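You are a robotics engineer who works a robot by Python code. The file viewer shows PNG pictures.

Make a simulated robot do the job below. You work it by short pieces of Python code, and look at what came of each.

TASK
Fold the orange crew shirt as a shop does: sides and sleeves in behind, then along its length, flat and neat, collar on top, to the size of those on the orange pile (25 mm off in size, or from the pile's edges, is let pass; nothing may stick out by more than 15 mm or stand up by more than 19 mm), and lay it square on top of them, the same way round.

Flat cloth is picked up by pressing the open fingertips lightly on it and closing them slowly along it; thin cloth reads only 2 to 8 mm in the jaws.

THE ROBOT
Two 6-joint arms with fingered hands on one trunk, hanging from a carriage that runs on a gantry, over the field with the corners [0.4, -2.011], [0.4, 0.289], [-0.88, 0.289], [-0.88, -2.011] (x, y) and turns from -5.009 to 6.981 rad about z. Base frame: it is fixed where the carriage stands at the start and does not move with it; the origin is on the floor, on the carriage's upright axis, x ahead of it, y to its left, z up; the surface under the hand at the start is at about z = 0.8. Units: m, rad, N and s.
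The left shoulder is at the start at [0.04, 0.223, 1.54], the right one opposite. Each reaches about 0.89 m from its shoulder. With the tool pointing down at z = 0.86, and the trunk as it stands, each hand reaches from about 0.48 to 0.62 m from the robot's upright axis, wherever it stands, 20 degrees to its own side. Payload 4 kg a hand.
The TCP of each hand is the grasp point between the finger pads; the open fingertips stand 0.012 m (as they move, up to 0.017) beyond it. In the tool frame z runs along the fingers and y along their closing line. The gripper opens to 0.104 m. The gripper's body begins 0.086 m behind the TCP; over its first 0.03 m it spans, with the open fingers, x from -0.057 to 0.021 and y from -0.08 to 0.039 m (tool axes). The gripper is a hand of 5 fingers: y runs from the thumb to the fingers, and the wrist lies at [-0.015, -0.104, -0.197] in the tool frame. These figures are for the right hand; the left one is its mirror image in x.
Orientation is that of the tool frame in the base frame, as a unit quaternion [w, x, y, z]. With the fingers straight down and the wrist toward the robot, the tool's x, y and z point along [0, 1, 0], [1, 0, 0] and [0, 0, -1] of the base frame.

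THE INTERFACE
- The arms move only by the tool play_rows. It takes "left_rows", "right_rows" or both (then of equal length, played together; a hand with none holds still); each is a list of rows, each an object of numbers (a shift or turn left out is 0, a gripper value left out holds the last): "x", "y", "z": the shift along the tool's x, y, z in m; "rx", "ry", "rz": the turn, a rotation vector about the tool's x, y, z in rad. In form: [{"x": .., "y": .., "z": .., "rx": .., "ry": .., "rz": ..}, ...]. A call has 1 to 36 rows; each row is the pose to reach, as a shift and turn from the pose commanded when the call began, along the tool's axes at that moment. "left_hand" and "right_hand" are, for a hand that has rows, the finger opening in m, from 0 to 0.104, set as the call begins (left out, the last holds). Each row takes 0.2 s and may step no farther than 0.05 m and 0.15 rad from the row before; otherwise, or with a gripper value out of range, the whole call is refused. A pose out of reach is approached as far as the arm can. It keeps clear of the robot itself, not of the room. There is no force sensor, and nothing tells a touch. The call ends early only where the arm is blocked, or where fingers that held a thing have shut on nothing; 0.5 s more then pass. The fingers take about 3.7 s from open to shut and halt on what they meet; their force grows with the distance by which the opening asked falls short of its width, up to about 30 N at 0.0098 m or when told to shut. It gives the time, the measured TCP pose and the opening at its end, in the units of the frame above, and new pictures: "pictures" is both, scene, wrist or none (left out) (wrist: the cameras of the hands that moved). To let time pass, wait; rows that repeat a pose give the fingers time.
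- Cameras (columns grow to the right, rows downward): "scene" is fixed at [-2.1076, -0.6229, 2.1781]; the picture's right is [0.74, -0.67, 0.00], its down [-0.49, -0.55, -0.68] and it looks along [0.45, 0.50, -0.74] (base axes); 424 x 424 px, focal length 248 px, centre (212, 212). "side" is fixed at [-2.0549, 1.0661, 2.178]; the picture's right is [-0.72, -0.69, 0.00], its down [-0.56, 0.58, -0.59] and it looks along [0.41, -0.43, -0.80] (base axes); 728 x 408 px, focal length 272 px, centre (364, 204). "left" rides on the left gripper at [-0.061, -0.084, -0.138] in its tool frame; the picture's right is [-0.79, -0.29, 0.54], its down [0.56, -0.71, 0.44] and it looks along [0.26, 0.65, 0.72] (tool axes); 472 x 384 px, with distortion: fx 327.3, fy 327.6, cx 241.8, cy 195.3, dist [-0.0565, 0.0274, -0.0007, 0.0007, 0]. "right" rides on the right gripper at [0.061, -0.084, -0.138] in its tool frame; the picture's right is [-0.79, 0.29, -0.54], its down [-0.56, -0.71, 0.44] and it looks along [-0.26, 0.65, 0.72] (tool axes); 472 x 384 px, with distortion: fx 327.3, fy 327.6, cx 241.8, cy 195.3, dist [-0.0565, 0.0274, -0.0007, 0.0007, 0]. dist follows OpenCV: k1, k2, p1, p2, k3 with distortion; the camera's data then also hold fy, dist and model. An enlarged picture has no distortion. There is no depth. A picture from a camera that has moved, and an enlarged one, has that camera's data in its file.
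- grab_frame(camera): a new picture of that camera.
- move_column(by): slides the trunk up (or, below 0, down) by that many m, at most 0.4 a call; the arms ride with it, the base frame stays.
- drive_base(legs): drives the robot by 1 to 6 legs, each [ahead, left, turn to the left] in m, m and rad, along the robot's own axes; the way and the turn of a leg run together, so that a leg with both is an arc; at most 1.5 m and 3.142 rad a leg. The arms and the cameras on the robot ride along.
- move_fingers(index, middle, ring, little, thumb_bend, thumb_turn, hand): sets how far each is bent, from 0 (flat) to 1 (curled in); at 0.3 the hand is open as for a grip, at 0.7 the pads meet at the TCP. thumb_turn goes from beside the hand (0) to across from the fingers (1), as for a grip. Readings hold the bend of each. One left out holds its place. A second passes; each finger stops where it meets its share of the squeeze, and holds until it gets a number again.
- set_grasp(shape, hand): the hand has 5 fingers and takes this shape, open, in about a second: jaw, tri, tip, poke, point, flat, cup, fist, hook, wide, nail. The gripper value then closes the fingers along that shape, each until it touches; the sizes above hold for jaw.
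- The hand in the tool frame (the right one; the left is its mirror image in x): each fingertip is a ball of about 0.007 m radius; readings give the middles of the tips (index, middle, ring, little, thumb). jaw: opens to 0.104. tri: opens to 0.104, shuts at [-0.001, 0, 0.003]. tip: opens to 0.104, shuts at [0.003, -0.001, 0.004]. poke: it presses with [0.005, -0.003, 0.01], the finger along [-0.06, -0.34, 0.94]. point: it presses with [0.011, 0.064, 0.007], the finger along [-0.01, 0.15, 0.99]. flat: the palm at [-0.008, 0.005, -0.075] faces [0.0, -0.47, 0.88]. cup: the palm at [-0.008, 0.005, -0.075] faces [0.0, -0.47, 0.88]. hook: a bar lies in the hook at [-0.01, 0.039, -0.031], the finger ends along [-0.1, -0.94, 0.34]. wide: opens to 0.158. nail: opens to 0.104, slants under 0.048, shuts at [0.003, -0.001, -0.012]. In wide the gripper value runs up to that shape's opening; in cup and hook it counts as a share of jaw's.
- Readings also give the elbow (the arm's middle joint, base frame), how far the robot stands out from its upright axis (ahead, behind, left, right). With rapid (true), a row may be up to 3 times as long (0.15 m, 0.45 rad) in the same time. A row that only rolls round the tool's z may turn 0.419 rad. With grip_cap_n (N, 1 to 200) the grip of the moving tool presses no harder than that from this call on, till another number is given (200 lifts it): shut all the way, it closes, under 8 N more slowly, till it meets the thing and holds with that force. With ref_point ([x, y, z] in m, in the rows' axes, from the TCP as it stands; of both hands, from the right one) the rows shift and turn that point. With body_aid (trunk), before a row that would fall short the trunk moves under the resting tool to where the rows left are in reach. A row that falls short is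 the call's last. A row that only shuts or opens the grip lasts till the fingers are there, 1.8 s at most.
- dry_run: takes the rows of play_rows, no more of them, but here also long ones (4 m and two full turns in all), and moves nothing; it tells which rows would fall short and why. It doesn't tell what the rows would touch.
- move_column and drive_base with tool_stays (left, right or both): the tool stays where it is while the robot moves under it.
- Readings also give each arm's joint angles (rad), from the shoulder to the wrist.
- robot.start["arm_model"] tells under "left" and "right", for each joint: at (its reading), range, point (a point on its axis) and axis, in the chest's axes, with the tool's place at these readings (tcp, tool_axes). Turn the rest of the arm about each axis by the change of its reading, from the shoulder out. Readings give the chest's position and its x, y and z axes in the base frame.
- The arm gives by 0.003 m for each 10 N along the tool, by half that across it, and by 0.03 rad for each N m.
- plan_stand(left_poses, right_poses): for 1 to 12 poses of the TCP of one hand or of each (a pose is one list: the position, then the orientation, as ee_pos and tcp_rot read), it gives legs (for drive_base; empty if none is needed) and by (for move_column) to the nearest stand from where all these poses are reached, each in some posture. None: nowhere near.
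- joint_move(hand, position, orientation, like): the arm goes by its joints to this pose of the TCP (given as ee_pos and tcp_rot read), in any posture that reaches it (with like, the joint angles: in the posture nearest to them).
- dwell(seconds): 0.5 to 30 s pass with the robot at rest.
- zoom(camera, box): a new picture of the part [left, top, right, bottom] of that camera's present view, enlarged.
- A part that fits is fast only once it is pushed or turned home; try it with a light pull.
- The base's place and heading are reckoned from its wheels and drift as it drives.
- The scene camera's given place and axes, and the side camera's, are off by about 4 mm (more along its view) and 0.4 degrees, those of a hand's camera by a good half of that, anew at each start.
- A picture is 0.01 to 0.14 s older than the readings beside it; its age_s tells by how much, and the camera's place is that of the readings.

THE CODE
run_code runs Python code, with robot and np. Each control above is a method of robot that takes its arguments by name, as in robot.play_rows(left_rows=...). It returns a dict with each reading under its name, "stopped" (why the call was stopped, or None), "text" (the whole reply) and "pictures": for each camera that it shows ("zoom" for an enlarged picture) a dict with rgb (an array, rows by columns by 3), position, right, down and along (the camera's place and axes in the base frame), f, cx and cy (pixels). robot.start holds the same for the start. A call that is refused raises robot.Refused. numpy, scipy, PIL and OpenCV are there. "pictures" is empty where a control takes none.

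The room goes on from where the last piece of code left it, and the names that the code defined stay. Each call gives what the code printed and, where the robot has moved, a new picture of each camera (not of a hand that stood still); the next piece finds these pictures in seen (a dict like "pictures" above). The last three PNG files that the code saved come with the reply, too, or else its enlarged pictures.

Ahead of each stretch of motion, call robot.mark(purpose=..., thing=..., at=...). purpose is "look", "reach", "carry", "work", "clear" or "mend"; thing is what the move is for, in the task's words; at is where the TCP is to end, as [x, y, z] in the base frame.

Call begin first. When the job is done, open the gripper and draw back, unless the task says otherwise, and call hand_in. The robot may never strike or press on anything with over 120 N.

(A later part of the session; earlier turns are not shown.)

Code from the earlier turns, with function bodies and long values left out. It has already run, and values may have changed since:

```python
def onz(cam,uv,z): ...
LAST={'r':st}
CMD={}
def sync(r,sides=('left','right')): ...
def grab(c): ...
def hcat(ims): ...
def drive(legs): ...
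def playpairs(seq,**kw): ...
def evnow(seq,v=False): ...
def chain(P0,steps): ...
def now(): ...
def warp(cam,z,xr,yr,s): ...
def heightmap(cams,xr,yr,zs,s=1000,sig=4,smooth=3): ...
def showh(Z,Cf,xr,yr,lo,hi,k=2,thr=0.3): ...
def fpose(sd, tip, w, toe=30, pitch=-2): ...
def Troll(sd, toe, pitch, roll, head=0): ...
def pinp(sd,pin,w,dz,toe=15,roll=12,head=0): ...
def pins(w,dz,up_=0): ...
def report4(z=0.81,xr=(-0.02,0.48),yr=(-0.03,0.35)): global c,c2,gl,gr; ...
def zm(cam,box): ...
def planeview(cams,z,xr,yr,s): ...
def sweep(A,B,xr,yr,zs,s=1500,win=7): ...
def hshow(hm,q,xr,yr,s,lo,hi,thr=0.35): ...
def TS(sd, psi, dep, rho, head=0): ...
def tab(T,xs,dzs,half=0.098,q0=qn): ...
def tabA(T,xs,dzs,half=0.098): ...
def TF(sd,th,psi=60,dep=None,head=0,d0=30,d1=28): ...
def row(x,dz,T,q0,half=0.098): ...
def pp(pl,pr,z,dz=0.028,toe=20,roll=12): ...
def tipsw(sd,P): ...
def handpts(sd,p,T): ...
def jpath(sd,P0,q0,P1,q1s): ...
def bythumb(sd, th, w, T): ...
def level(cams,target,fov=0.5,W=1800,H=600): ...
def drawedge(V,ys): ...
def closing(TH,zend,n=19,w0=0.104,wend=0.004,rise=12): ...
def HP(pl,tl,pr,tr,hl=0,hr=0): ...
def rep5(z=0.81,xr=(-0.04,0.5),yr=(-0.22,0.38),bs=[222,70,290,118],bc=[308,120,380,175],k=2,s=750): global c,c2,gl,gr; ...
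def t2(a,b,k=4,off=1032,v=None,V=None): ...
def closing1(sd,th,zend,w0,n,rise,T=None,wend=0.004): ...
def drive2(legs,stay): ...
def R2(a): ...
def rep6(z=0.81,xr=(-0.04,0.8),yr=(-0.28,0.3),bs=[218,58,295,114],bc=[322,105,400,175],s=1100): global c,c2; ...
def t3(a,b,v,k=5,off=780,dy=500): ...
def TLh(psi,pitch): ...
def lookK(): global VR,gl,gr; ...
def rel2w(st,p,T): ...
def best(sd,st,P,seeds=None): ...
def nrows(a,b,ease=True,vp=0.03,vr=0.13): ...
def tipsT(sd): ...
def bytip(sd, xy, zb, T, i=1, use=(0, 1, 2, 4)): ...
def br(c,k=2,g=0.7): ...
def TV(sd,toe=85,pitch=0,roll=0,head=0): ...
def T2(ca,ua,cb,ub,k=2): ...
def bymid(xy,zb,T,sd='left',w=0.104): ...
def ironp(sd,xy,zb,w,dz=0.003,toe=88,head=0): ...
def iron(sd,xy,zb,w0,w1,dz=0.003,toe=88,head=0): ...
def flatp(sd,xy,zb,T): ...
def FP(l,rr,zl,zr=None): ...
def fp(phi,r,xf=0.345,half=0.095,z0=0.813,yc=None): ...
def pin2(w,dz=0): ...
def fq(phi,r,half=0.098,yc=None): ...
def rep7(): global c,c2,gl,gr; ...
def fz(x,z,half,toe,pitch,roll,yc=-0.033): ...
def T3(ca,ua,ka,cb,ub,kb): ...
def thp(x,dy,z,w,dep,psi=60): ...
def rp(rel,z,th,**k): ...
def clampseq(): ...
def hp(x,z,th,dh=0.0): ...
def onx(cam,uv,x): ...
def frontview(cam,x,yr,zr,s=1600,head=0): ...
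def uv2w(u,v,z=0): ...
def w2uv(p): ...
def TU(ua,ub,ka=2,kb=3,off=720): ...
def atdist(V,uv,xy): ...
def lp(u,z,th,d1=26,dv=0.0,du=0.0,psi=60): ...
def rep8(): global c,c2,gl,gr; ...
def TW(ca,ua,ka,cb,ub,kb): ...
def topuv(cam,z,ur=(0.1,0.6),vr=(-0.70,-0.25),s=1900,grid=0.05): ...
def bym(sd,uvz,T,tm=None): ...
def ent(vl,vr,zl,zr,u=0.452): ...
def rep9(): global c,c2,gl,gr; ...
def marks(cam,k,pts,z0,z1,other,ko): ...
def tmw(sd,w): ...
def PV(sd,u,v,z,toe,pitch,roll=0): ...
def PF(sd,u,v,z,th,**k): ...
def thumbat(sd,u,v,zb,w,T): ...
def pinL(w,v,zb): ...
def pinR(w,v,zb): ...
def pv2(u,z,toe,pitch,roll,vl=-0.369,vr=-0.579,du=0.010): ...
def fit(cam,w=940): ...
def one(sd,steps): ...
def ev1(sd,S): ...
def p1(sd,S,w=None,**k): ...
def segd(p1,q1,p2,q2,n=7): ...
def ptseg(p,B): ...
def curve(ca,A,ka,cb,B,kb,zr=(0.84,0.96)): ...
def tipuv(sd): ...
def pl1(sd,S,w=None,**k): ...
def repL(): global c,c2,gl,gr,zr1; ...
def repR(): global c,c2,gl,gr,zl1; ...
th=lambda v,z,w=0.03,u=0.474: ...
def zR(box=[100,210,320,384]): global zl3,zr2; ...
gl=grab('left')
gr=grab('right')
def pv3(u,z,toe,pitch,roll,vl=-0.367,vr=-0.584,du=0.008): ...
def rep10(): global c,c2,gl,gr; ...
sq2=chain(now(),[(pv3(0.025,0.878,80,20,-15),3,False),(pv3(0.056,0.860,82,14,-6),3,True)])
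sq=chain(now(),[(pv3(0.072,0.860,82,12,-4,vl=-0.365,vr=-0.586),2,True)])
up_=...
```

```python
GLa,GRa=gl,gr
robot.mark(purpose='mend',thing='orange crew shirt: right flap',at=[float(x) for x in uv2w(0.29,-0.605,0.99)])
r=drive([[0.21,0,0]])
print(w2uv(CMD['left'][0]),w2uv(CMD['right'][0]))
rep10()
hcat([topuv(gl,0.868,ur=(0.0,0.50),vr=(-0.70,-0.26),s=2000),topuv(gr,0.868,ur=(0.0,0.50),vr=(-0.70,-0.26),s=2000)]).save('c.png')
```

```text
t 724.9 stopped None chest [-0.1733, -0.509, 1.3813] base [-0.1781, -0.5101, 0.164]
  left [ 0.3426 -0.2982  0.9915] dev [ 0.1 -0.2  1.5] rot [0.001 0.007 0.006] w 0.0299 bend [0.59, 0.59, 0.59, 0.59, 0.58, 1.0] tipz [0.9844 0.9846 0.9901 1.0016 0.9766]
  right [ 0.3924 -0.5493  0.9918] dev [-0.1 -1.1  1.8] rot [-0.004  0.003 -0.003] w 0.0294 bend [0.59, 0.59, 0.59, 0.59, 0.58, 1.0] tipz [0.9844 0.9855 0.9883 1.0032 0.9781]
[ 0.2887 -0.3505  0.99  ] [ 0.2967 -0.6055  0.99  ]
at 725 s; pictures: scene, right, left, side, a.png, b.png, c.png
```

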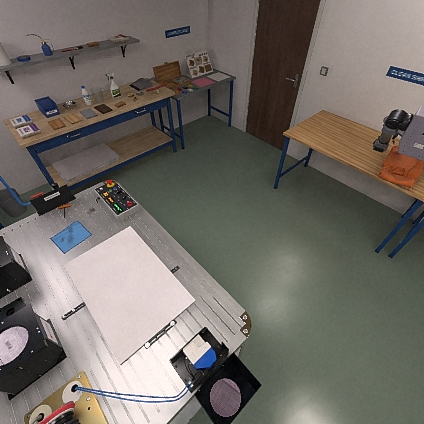

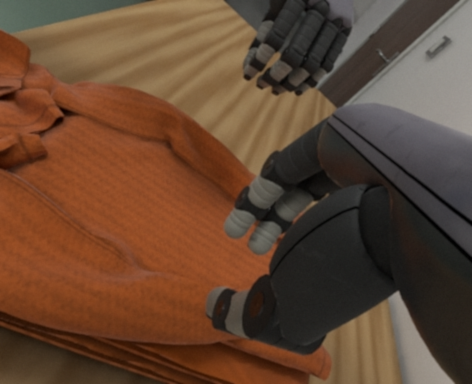

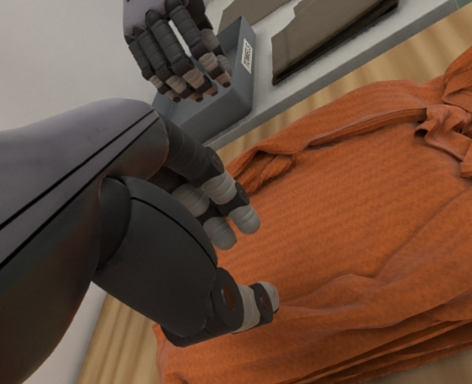

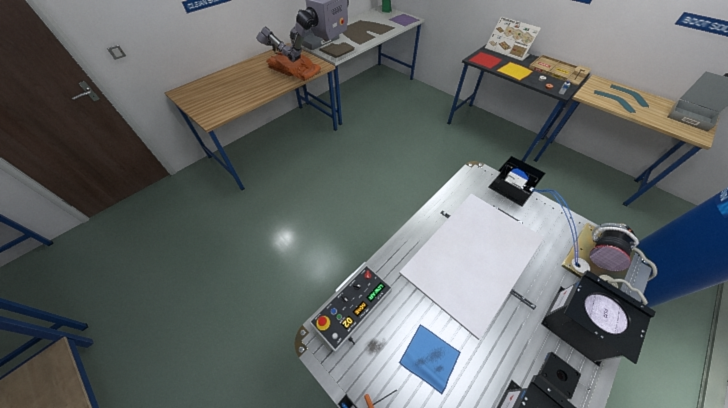

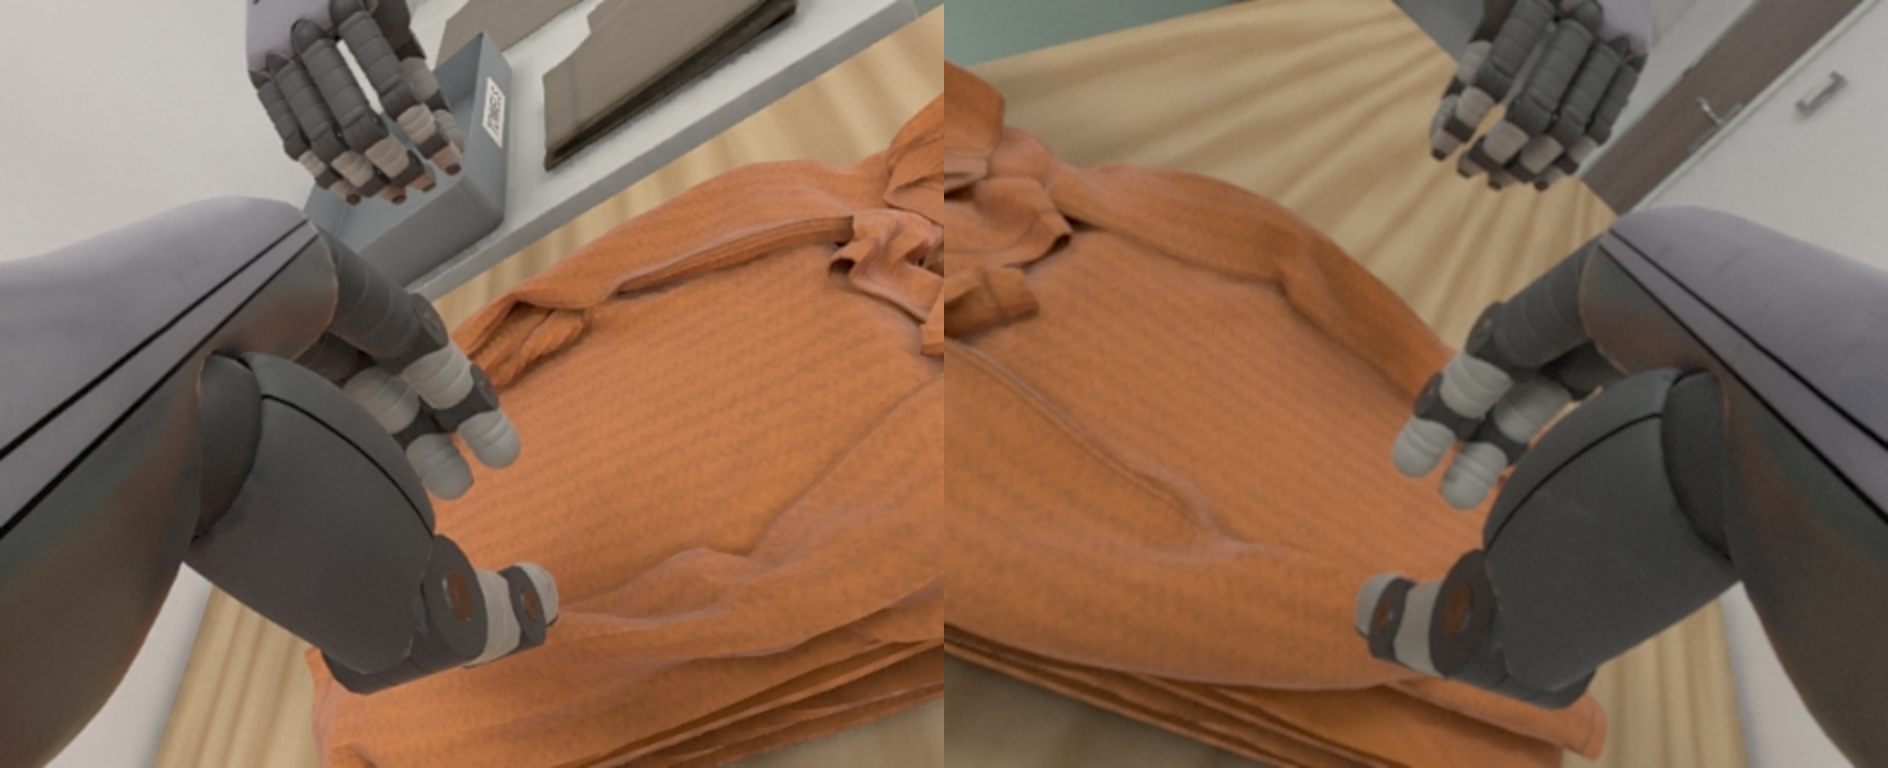

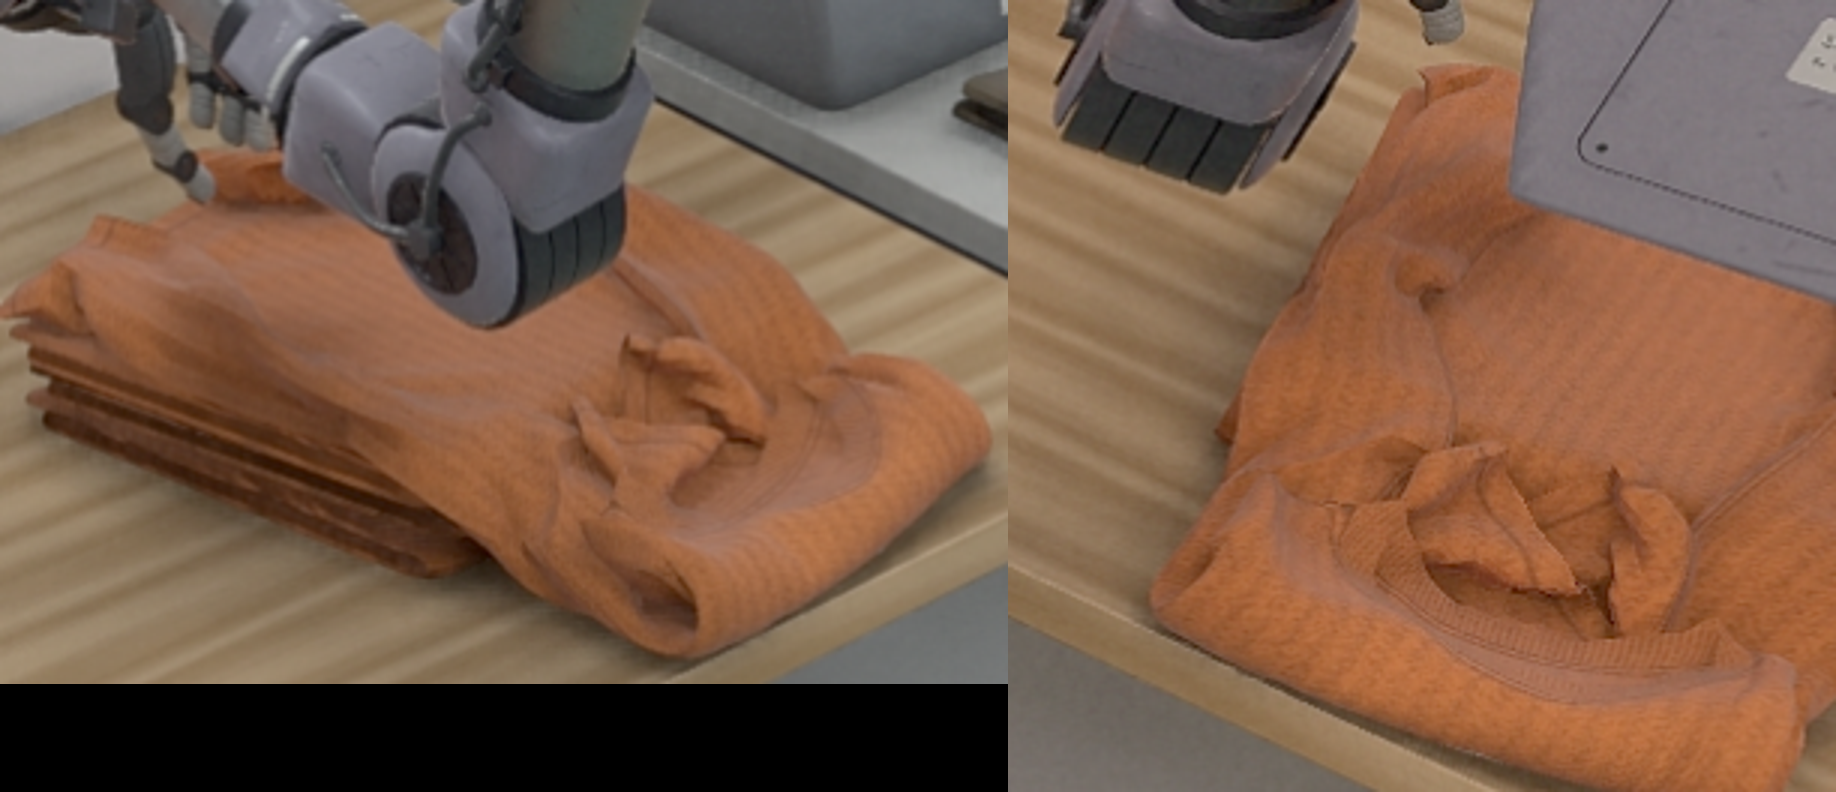

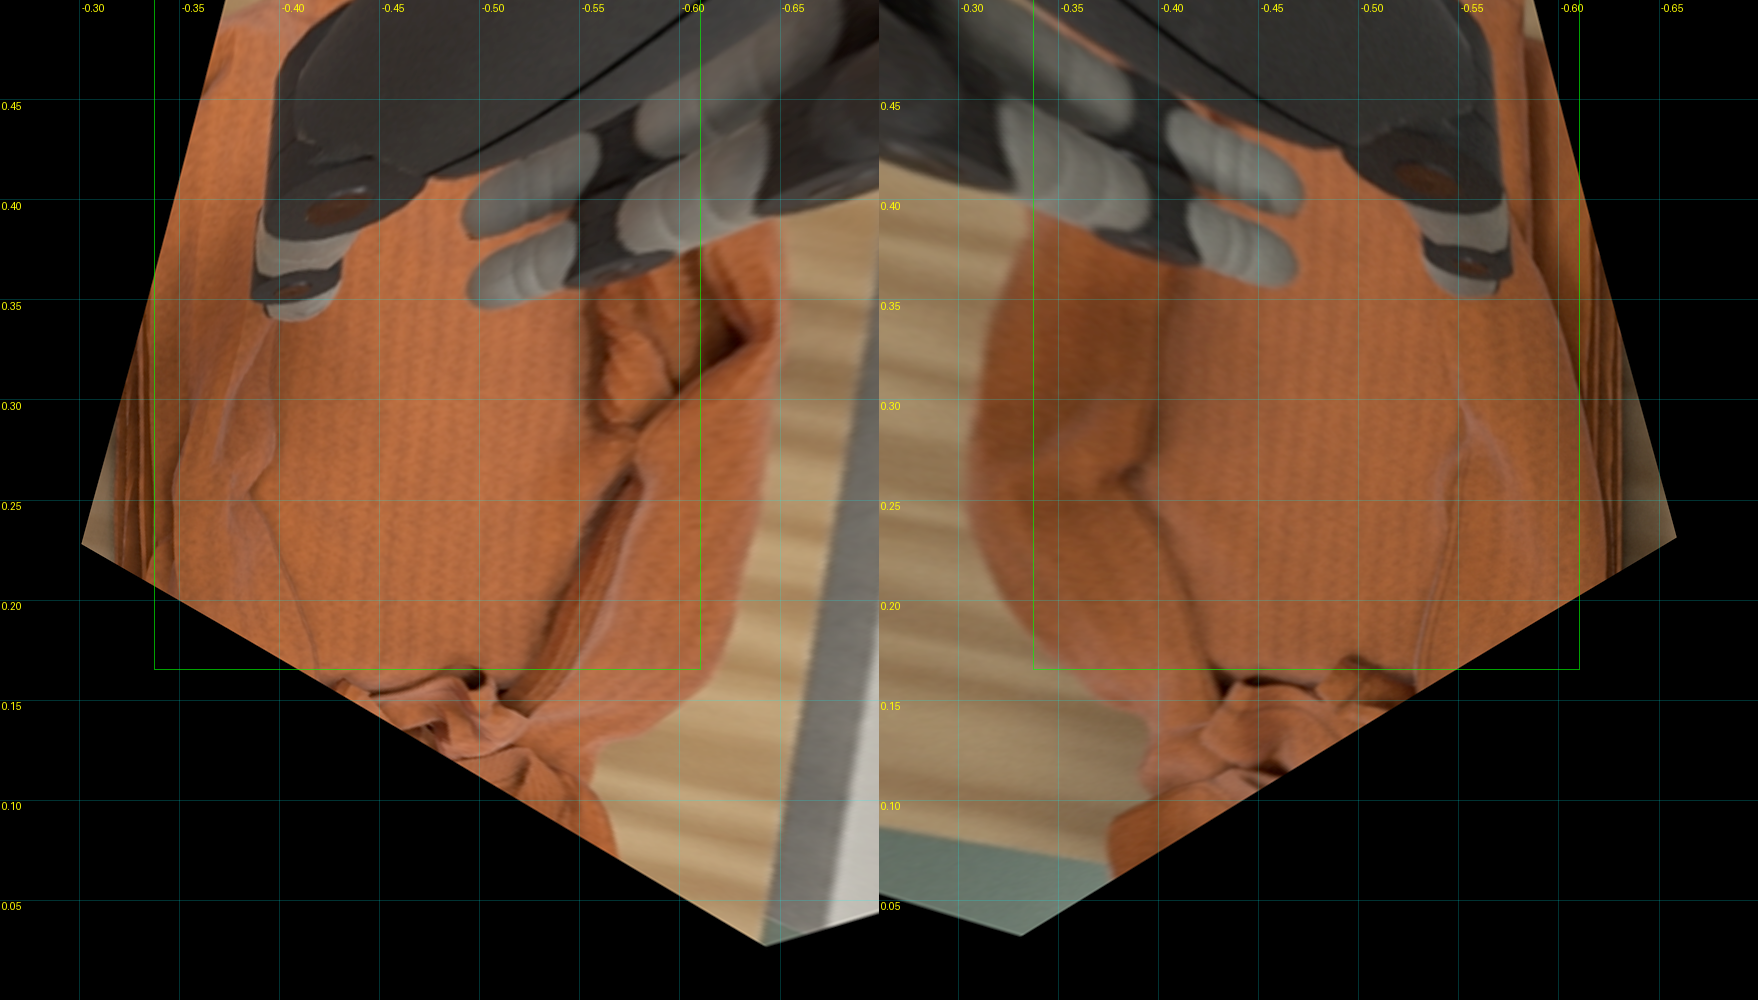

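```python
GLb,GRb=gl,gr
zl3=zm('left',[222,110,352,215]);zl4=zm('left',[372,70,472,190]);zr3=zm('right',[0,50,110,190]);zr2=zm('right',[60,220,260,384])
hcat([br(zl3,2),br(zr2,2)]).save('a.png');hcat([br(zl4,2),br(zr3,2)]).save('b.png');zs=zm('scene',[388,158,410,180]);zs2=zm('side',[292,58,316,74]);hcat([br(zs,2),br(zs2,1)]).save('c.png')
```

```text
at 725 s; pictures: a.png, b.png, c.png
```

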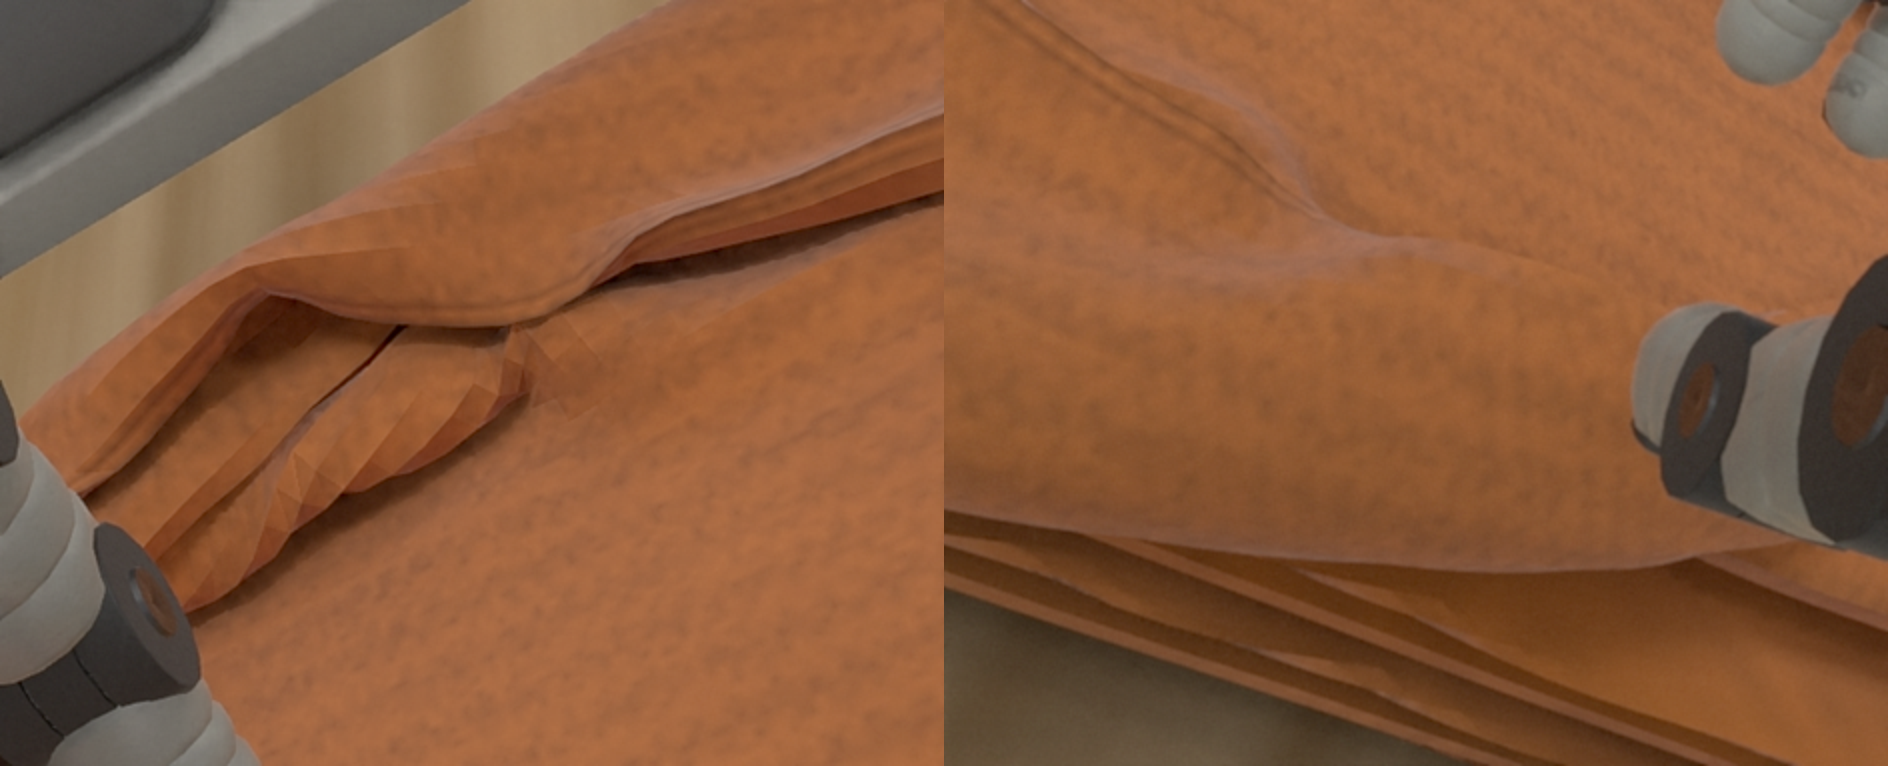

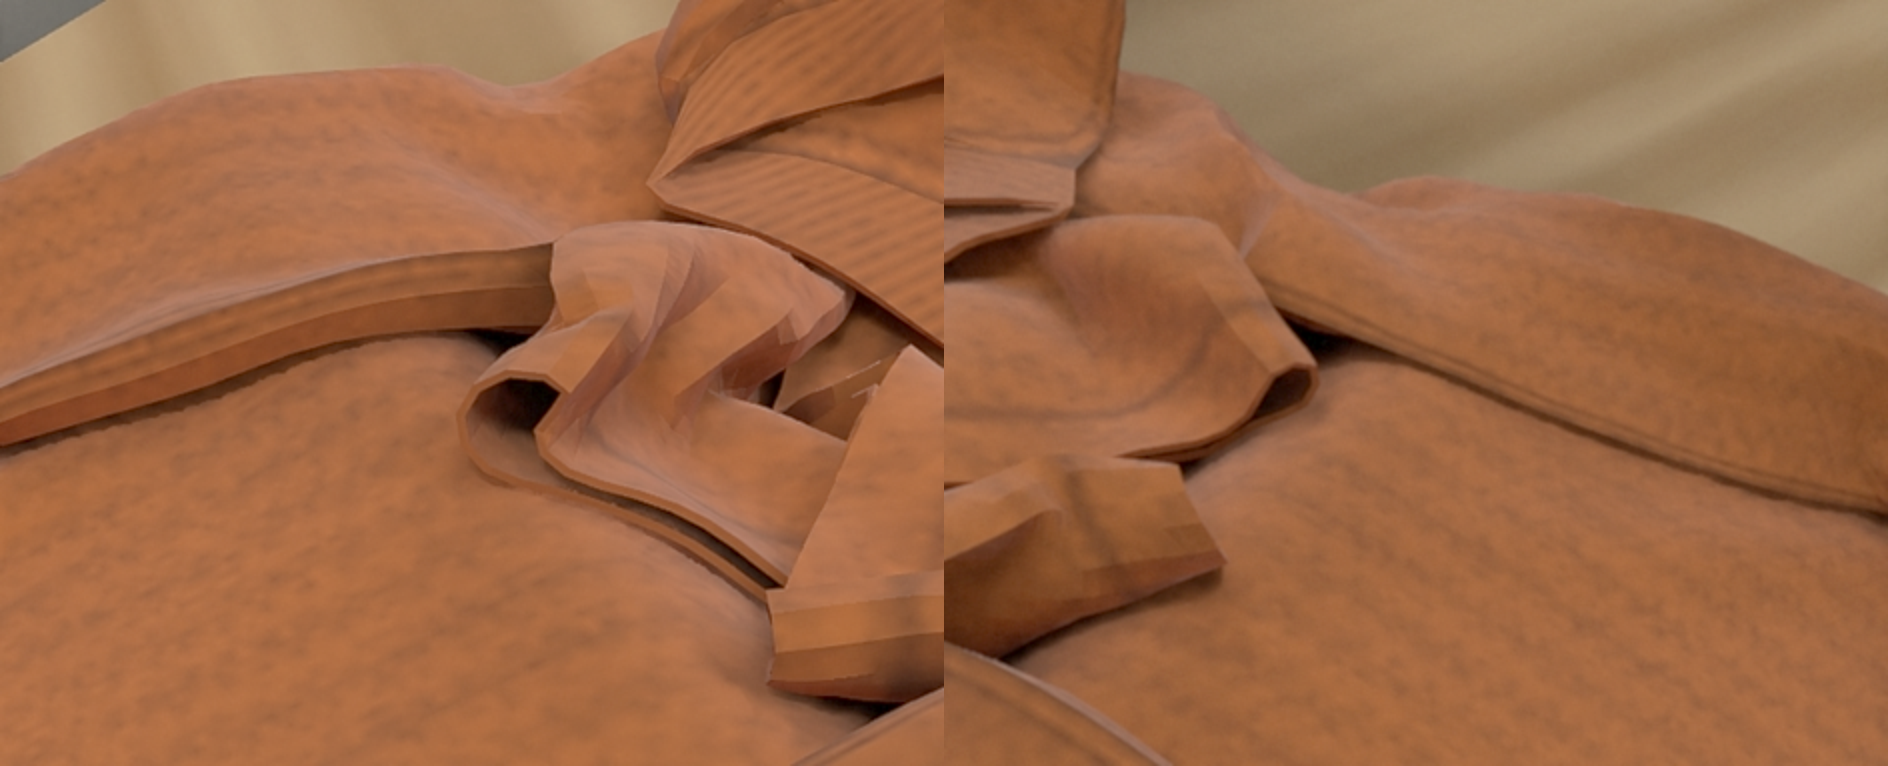

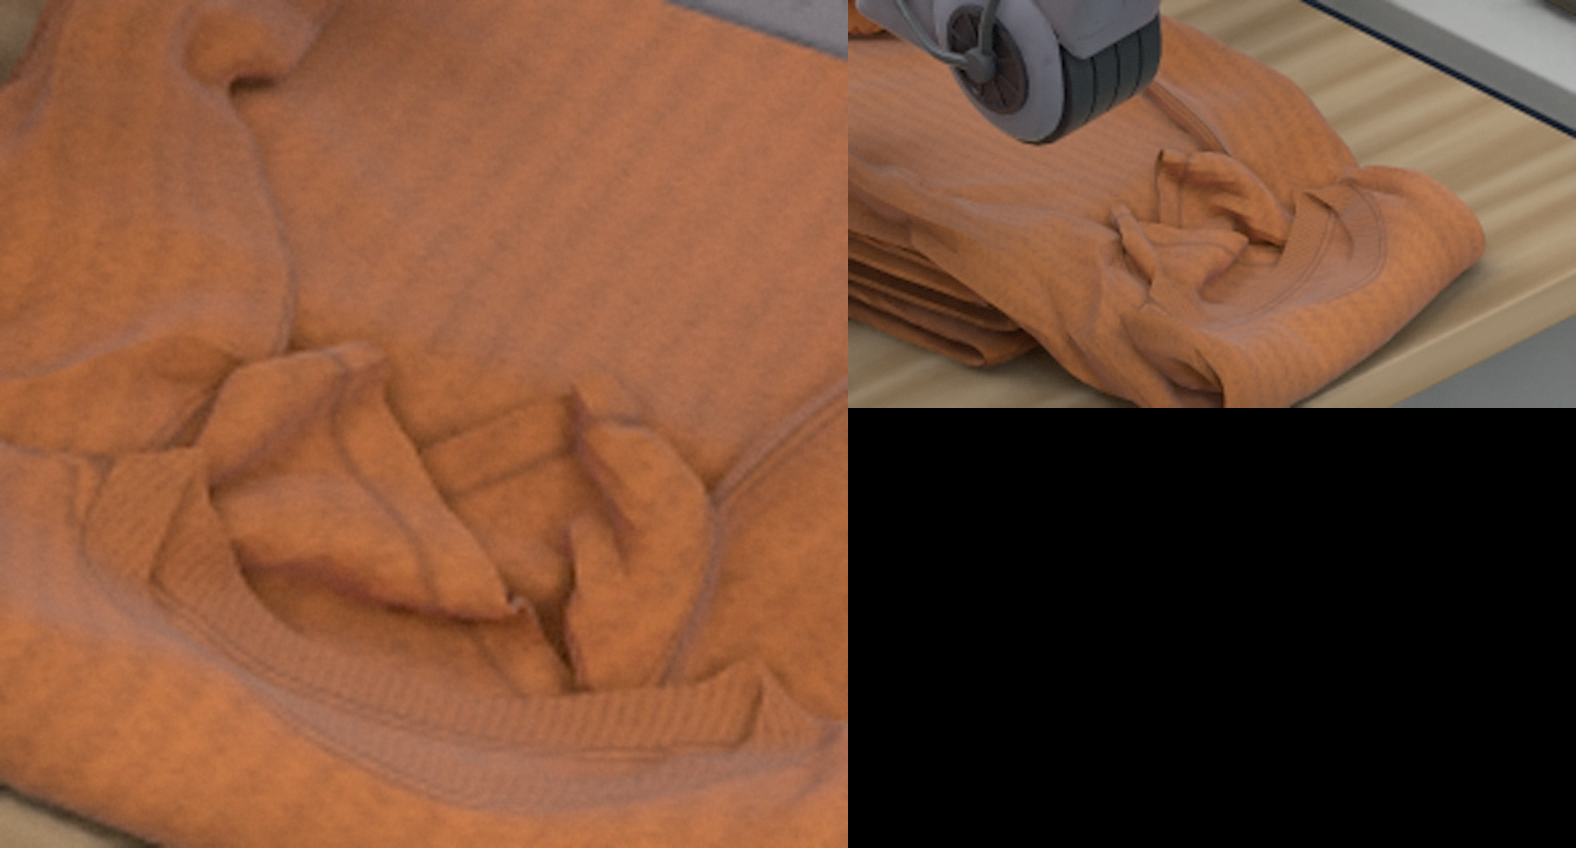

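```python
robot.mark(purpose='mend',thing='orange crew shirt: right flap',at=[float(x) for x in uv2w(0.39,-0.605,0.965)])
r=drive([[0.10,0,0]])
sq=chain(now(),[([PV('left',0.435,-0.35,0.985,85,9,-2),PV('right',0.405,-0.595,0.965,85,8,-2)],3,True)])
evnow(sq)
r=playpairs(sq)
gl=grab('left');gr=grab('right');zl3=zm('left',[232,20,422,200]);zr2=zm('right',[20,200,240,384])
hcat([br(zl3,2),br(zr2,2)]).save('a.png');hcat([br(gl),br(gr)]).save('b.png')
```

```text
t 725.9 stopped None chest [-0.0716, -0.4923, 1.3814] base [-0.0741, -0.4958, 0.164]
  left [ 0.4448 -0.2814  0.992 ] dev [ 0.6 -0.1  2. ] rot [0.001 0.007 0.006] w 0.0299 bend [0.59, 0.59, 0.59, 0.59, 0.58, 1.0] tipz [0.9849 0.9851 0.9906 1.0021 0.9771]
  right [ 0.4946 -0.5325  0.9923] dev [ 0.4 -1.   2.3] rot [-0.004  0.003 -0.003] w 0.0294 bend [0.59, 0.59, 0.59, 0.59, 0.58, 1.0] tipz [0.9849 0.986  0.9888 1.0037 0.9786]
err 0.0000 margin 0.23 sv 0.110 clear 0.136
t 727.0 stopped None chest [-0.0739, -0.4928, 1.3814] base [-0.0742, -0.4958, 0.164]
  left [ 0.4844 -0.2739  0.9858] dev [-2.4 -0.5  0.8] rot [-0.     0.013  0.003] w 0.0299 bend [0.59, 0.59, 0.59, 0.59, 0.58, 1.0] tipz [0.9776 0.9777 0.9832 0.9946 0.972 ]
  right [ 0.4941 -0.5218  0.9665] dev [-3.5 -1.8  1.5] rot [-0.007  0.005 -0.002] w 0.0294 bend [0.59, 0.59, 0.59, 0.59, 0.58, 1.0] tipz [0.9576 0.9587 0.9614 0.9764 0.9543]
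at 727 s; pictures: scene, right, left, side, a.png, b.png
```

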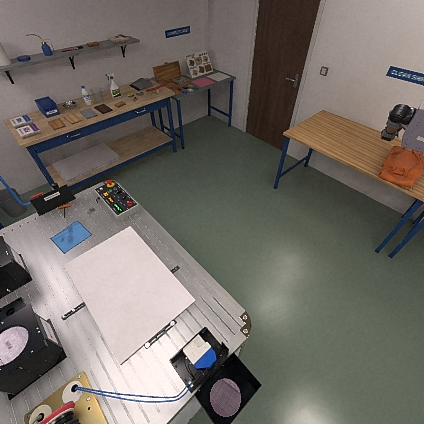

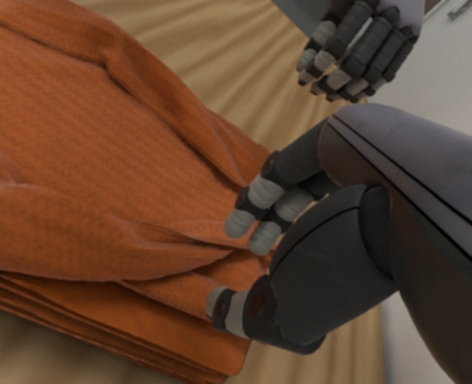

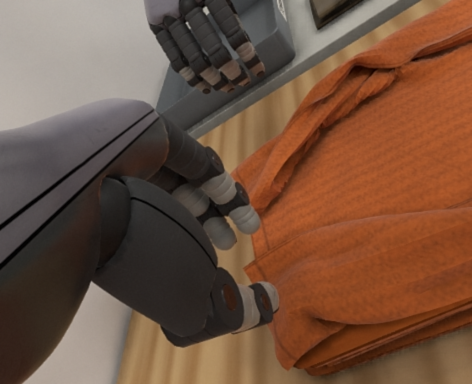

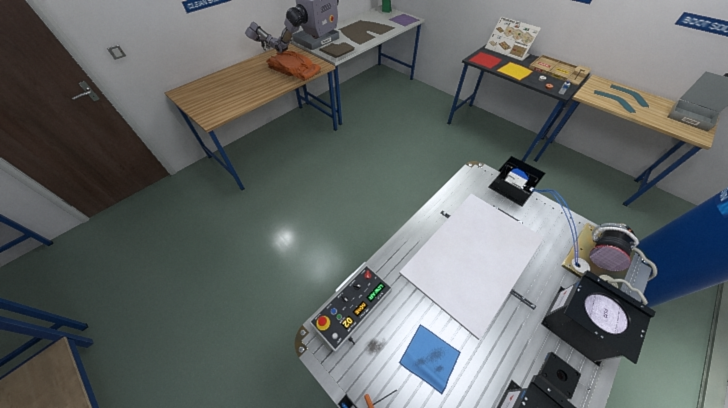

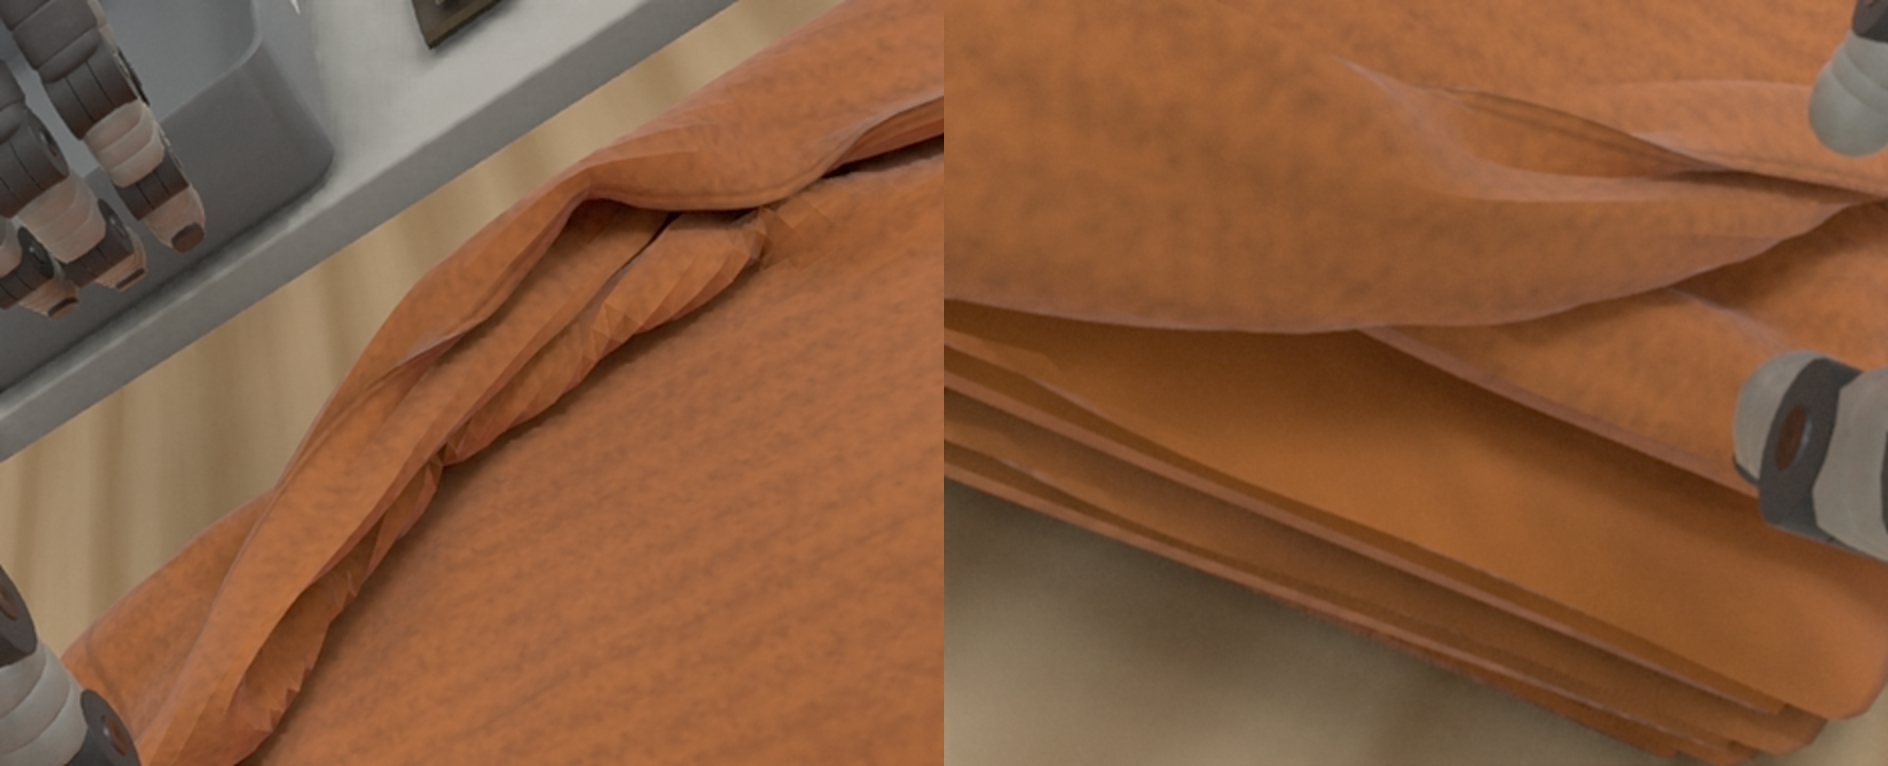

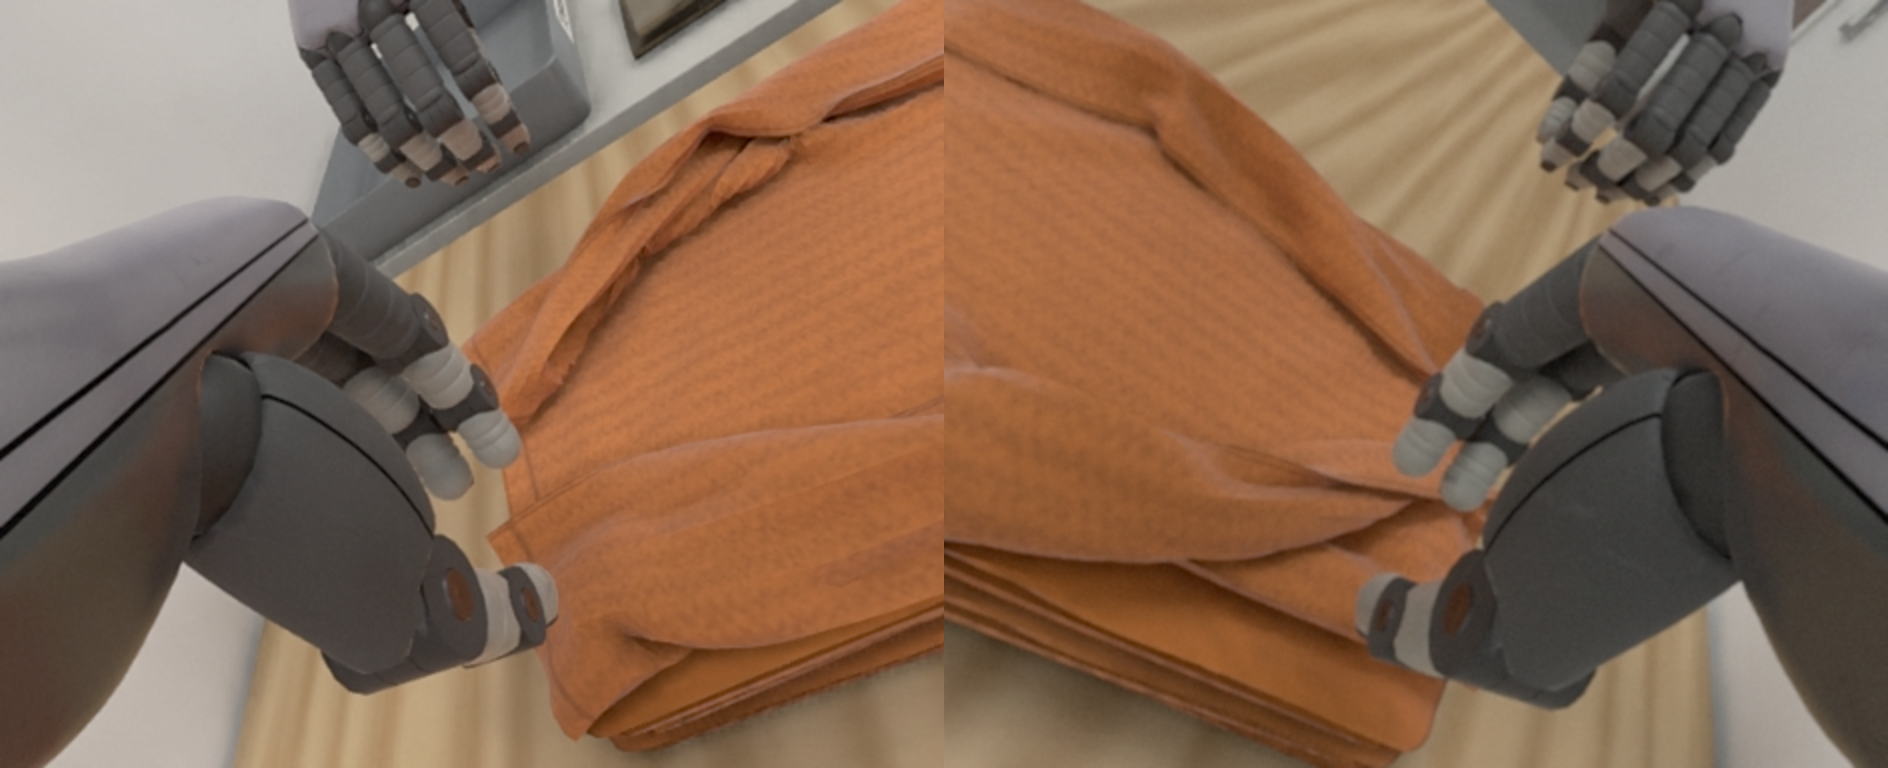

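```python
sync(LAST['r'])
print('seam');curve(zl3,[(465,330),(410,360),(370,385),(330,425),(290,480),(255,530)],2,zr2,[(395,57),(490,88),(560,98),(690,135),(770,167),(940,195)],2,zr=(0.86,0.93))
B=np.array([(500,305),(455,330),(400,355)])
print('seam from two left views');curve(zl3,[(760,203),(680,203),(585,195),(540,250),(500,300)],2,GLb,np.array([(640,277),(600,300),(560,305),(522,298),(500,325),(478,350)]),2,zr=(0.86,0.93))
print('crest');curve(zl3,[(560,180),(500,225),(440,270),(400,310),(360,365)],2,zr2,[(395,57),(440,90),(480,130),(530,175),(620,185),(760,185)],2,zr=(0.86,0.93))
print('pleat2');curve(zl3,[(665,225),(560,335),(445,440),(310,590),(240,690)],2,zr2,[(300,30),(450,85),(600,105),(700,85),(860,82)],2,zr=(0.86,0.93))
for p in [(2,300),(200,325),(400,328),(600,315),(750,275),(900,205)]:print(p,[w2uv(onz(zr2,np.array(p)/2,z)).round(3) for z in (0.865,0.875,0.885)])
```

```text
seam
(465, 330) [ 0.3522 -0.5597  0.902 ] 1.9
(410, 360) [ 0.367  -0.5568  0.906 ] 0.8
(370, 385) [ 0.3783 -0.5549  0.908 ] 2.0
(330, 425) [ 0.3917 -0.5519  0.907 ] 1.5
(290, 480) [ 0.4074 -0.5461  0.904 ] 2.1
(255, 530) [ 0.4214 -0.54    0.9015] 2.0
seam from two left views
(760, 203) [ 0.2748 -0.5814  0.8675] 0.0
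(680, 203) [ 0.2936 -0.5722  0.888 ] 0.1
(585, 195) [ 0.3104 -0.5834  0.899 ] 0.6
(540, 250) [ 0.326  -0.5815  0.8945] 0.1
(500, 300) [ 0.3409 -0.5731  0.8945] 0.0
crest
(560, 180) [ 0.3162 -0.5668  0.917 ] 158.3
(500, 225) [ 0.3323 -0.5702  0.9145] 39.2
(440, 270) [ 0.3494 -0.5728  0.9125] 0.4
(400, 310) [ 0.3627 -0.5749  0.9085] 2.1
(360, 365) [ 0.3782 -0.5676  0.9065] 2.4
pleat2
(665, 225) [ 0.302  -0.5551  0.897 ] 154.9
(560, 335) [ 0.334  -0.5551  0.8875] 2.2
(445, 440) [ 0.3704 -0.544   0.8885] 0.9
(310, 590) [ 0.4153 -0.515   0.895 ] 1.8
(240, 690) [ 0.4419 -0.5013  0.8915] 67.9
(2, 300) [array([ 0.31 , -0.607,  0.865]), array([ 0.311, -0.61 ,  0.875]), array([ 0.312, -0.614,  0.885])]
(200, 325) [array([ 0.336, -0.599,  0.865]), array([ 0.335, -0.603,  0.875]), array([ 0.335, -0.607,  0.885])]
(400, 328) [array([ 0.364, -0.586,  0.865]), array([ 0.362, -0.59 ,  0.875]), array([ 0.361, -0.595,  0.885])]
(600, 315) [array([ 0.396, -0.567,  0.865]), array([ 0.393, -0.573,  0.875]), array([ 0.39 , -0.578,  0.885])]
(750, 275) [array([ 0.424, -0.544,  0.865]), array([ 0.419, -0.551,  0.875]), array([ 0.415, -0.558,  0.885])]
(900, 205) [array([ 0.456, -0.509,  0.865]), array([ 0.45 , -0.517,  0.875]), array([ 0.445, -0.525,  0.885])]
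at 727 s; pictures: none, as the robot has not moved
```

```python
PR=PV('right',0.360,-0.566,0.9045,98,4,0)
S=one('right',[(PV('right',0.362,-0.568,0.935,98,4,0),4,False),(PR,3,True)])
ev1('right',S)
r=pl1('right',S,0.034)
print(tipuv('right'))
def zR2():
    global zr2,zl3
    zr2=zm('right',[100,170,320,384]);zl3=zm('left',[262,30,402,160]);hcat([br(zl3,2),br(zr2,2)]).save('a.png')
zR2()
```

```text
err 0.0000 margin 0.11 sv 0.109 clear 0.115
t 728.8 stopped None chest [-0.074, -0.4927, 1.3814] base [-0.0741, -0.4958, 0.164]
  left [ 0.4837 -0.2739  0.9853] dev [-0.7  0.  -0.5] rot [ 0.    -0.002  0.   ] w 0.0299 bend [0.59, 0.59, 0.59, 0.59, 0.58, 1.0] tipz [0.9771 0.9772 0.9828 0.9942 0.9715]
  right [ 0.4488 -0.4984  0.9034] dev [ 0.3  0.4 -1.1] rot [ 0.004  0.004 -0.004] w 0.0345 bend [0.57, 0.57, 0.57, 0.57, 0.57, 1.0] tipz [0.8937 0.8947 0.8967 0.91   0.8918]
[[ 0.3485 -0.5423  0.9007]
 [ 0.3673 -0.5401  0.9017]
 [ 0.3855 -0.5384  0.9037]
 [ 0.4045 -0.5355  0.917 ]
 [ 0.3631 -0.5897  0.8988]]
at 729 s; pictures: scene, right, side, a.png
```

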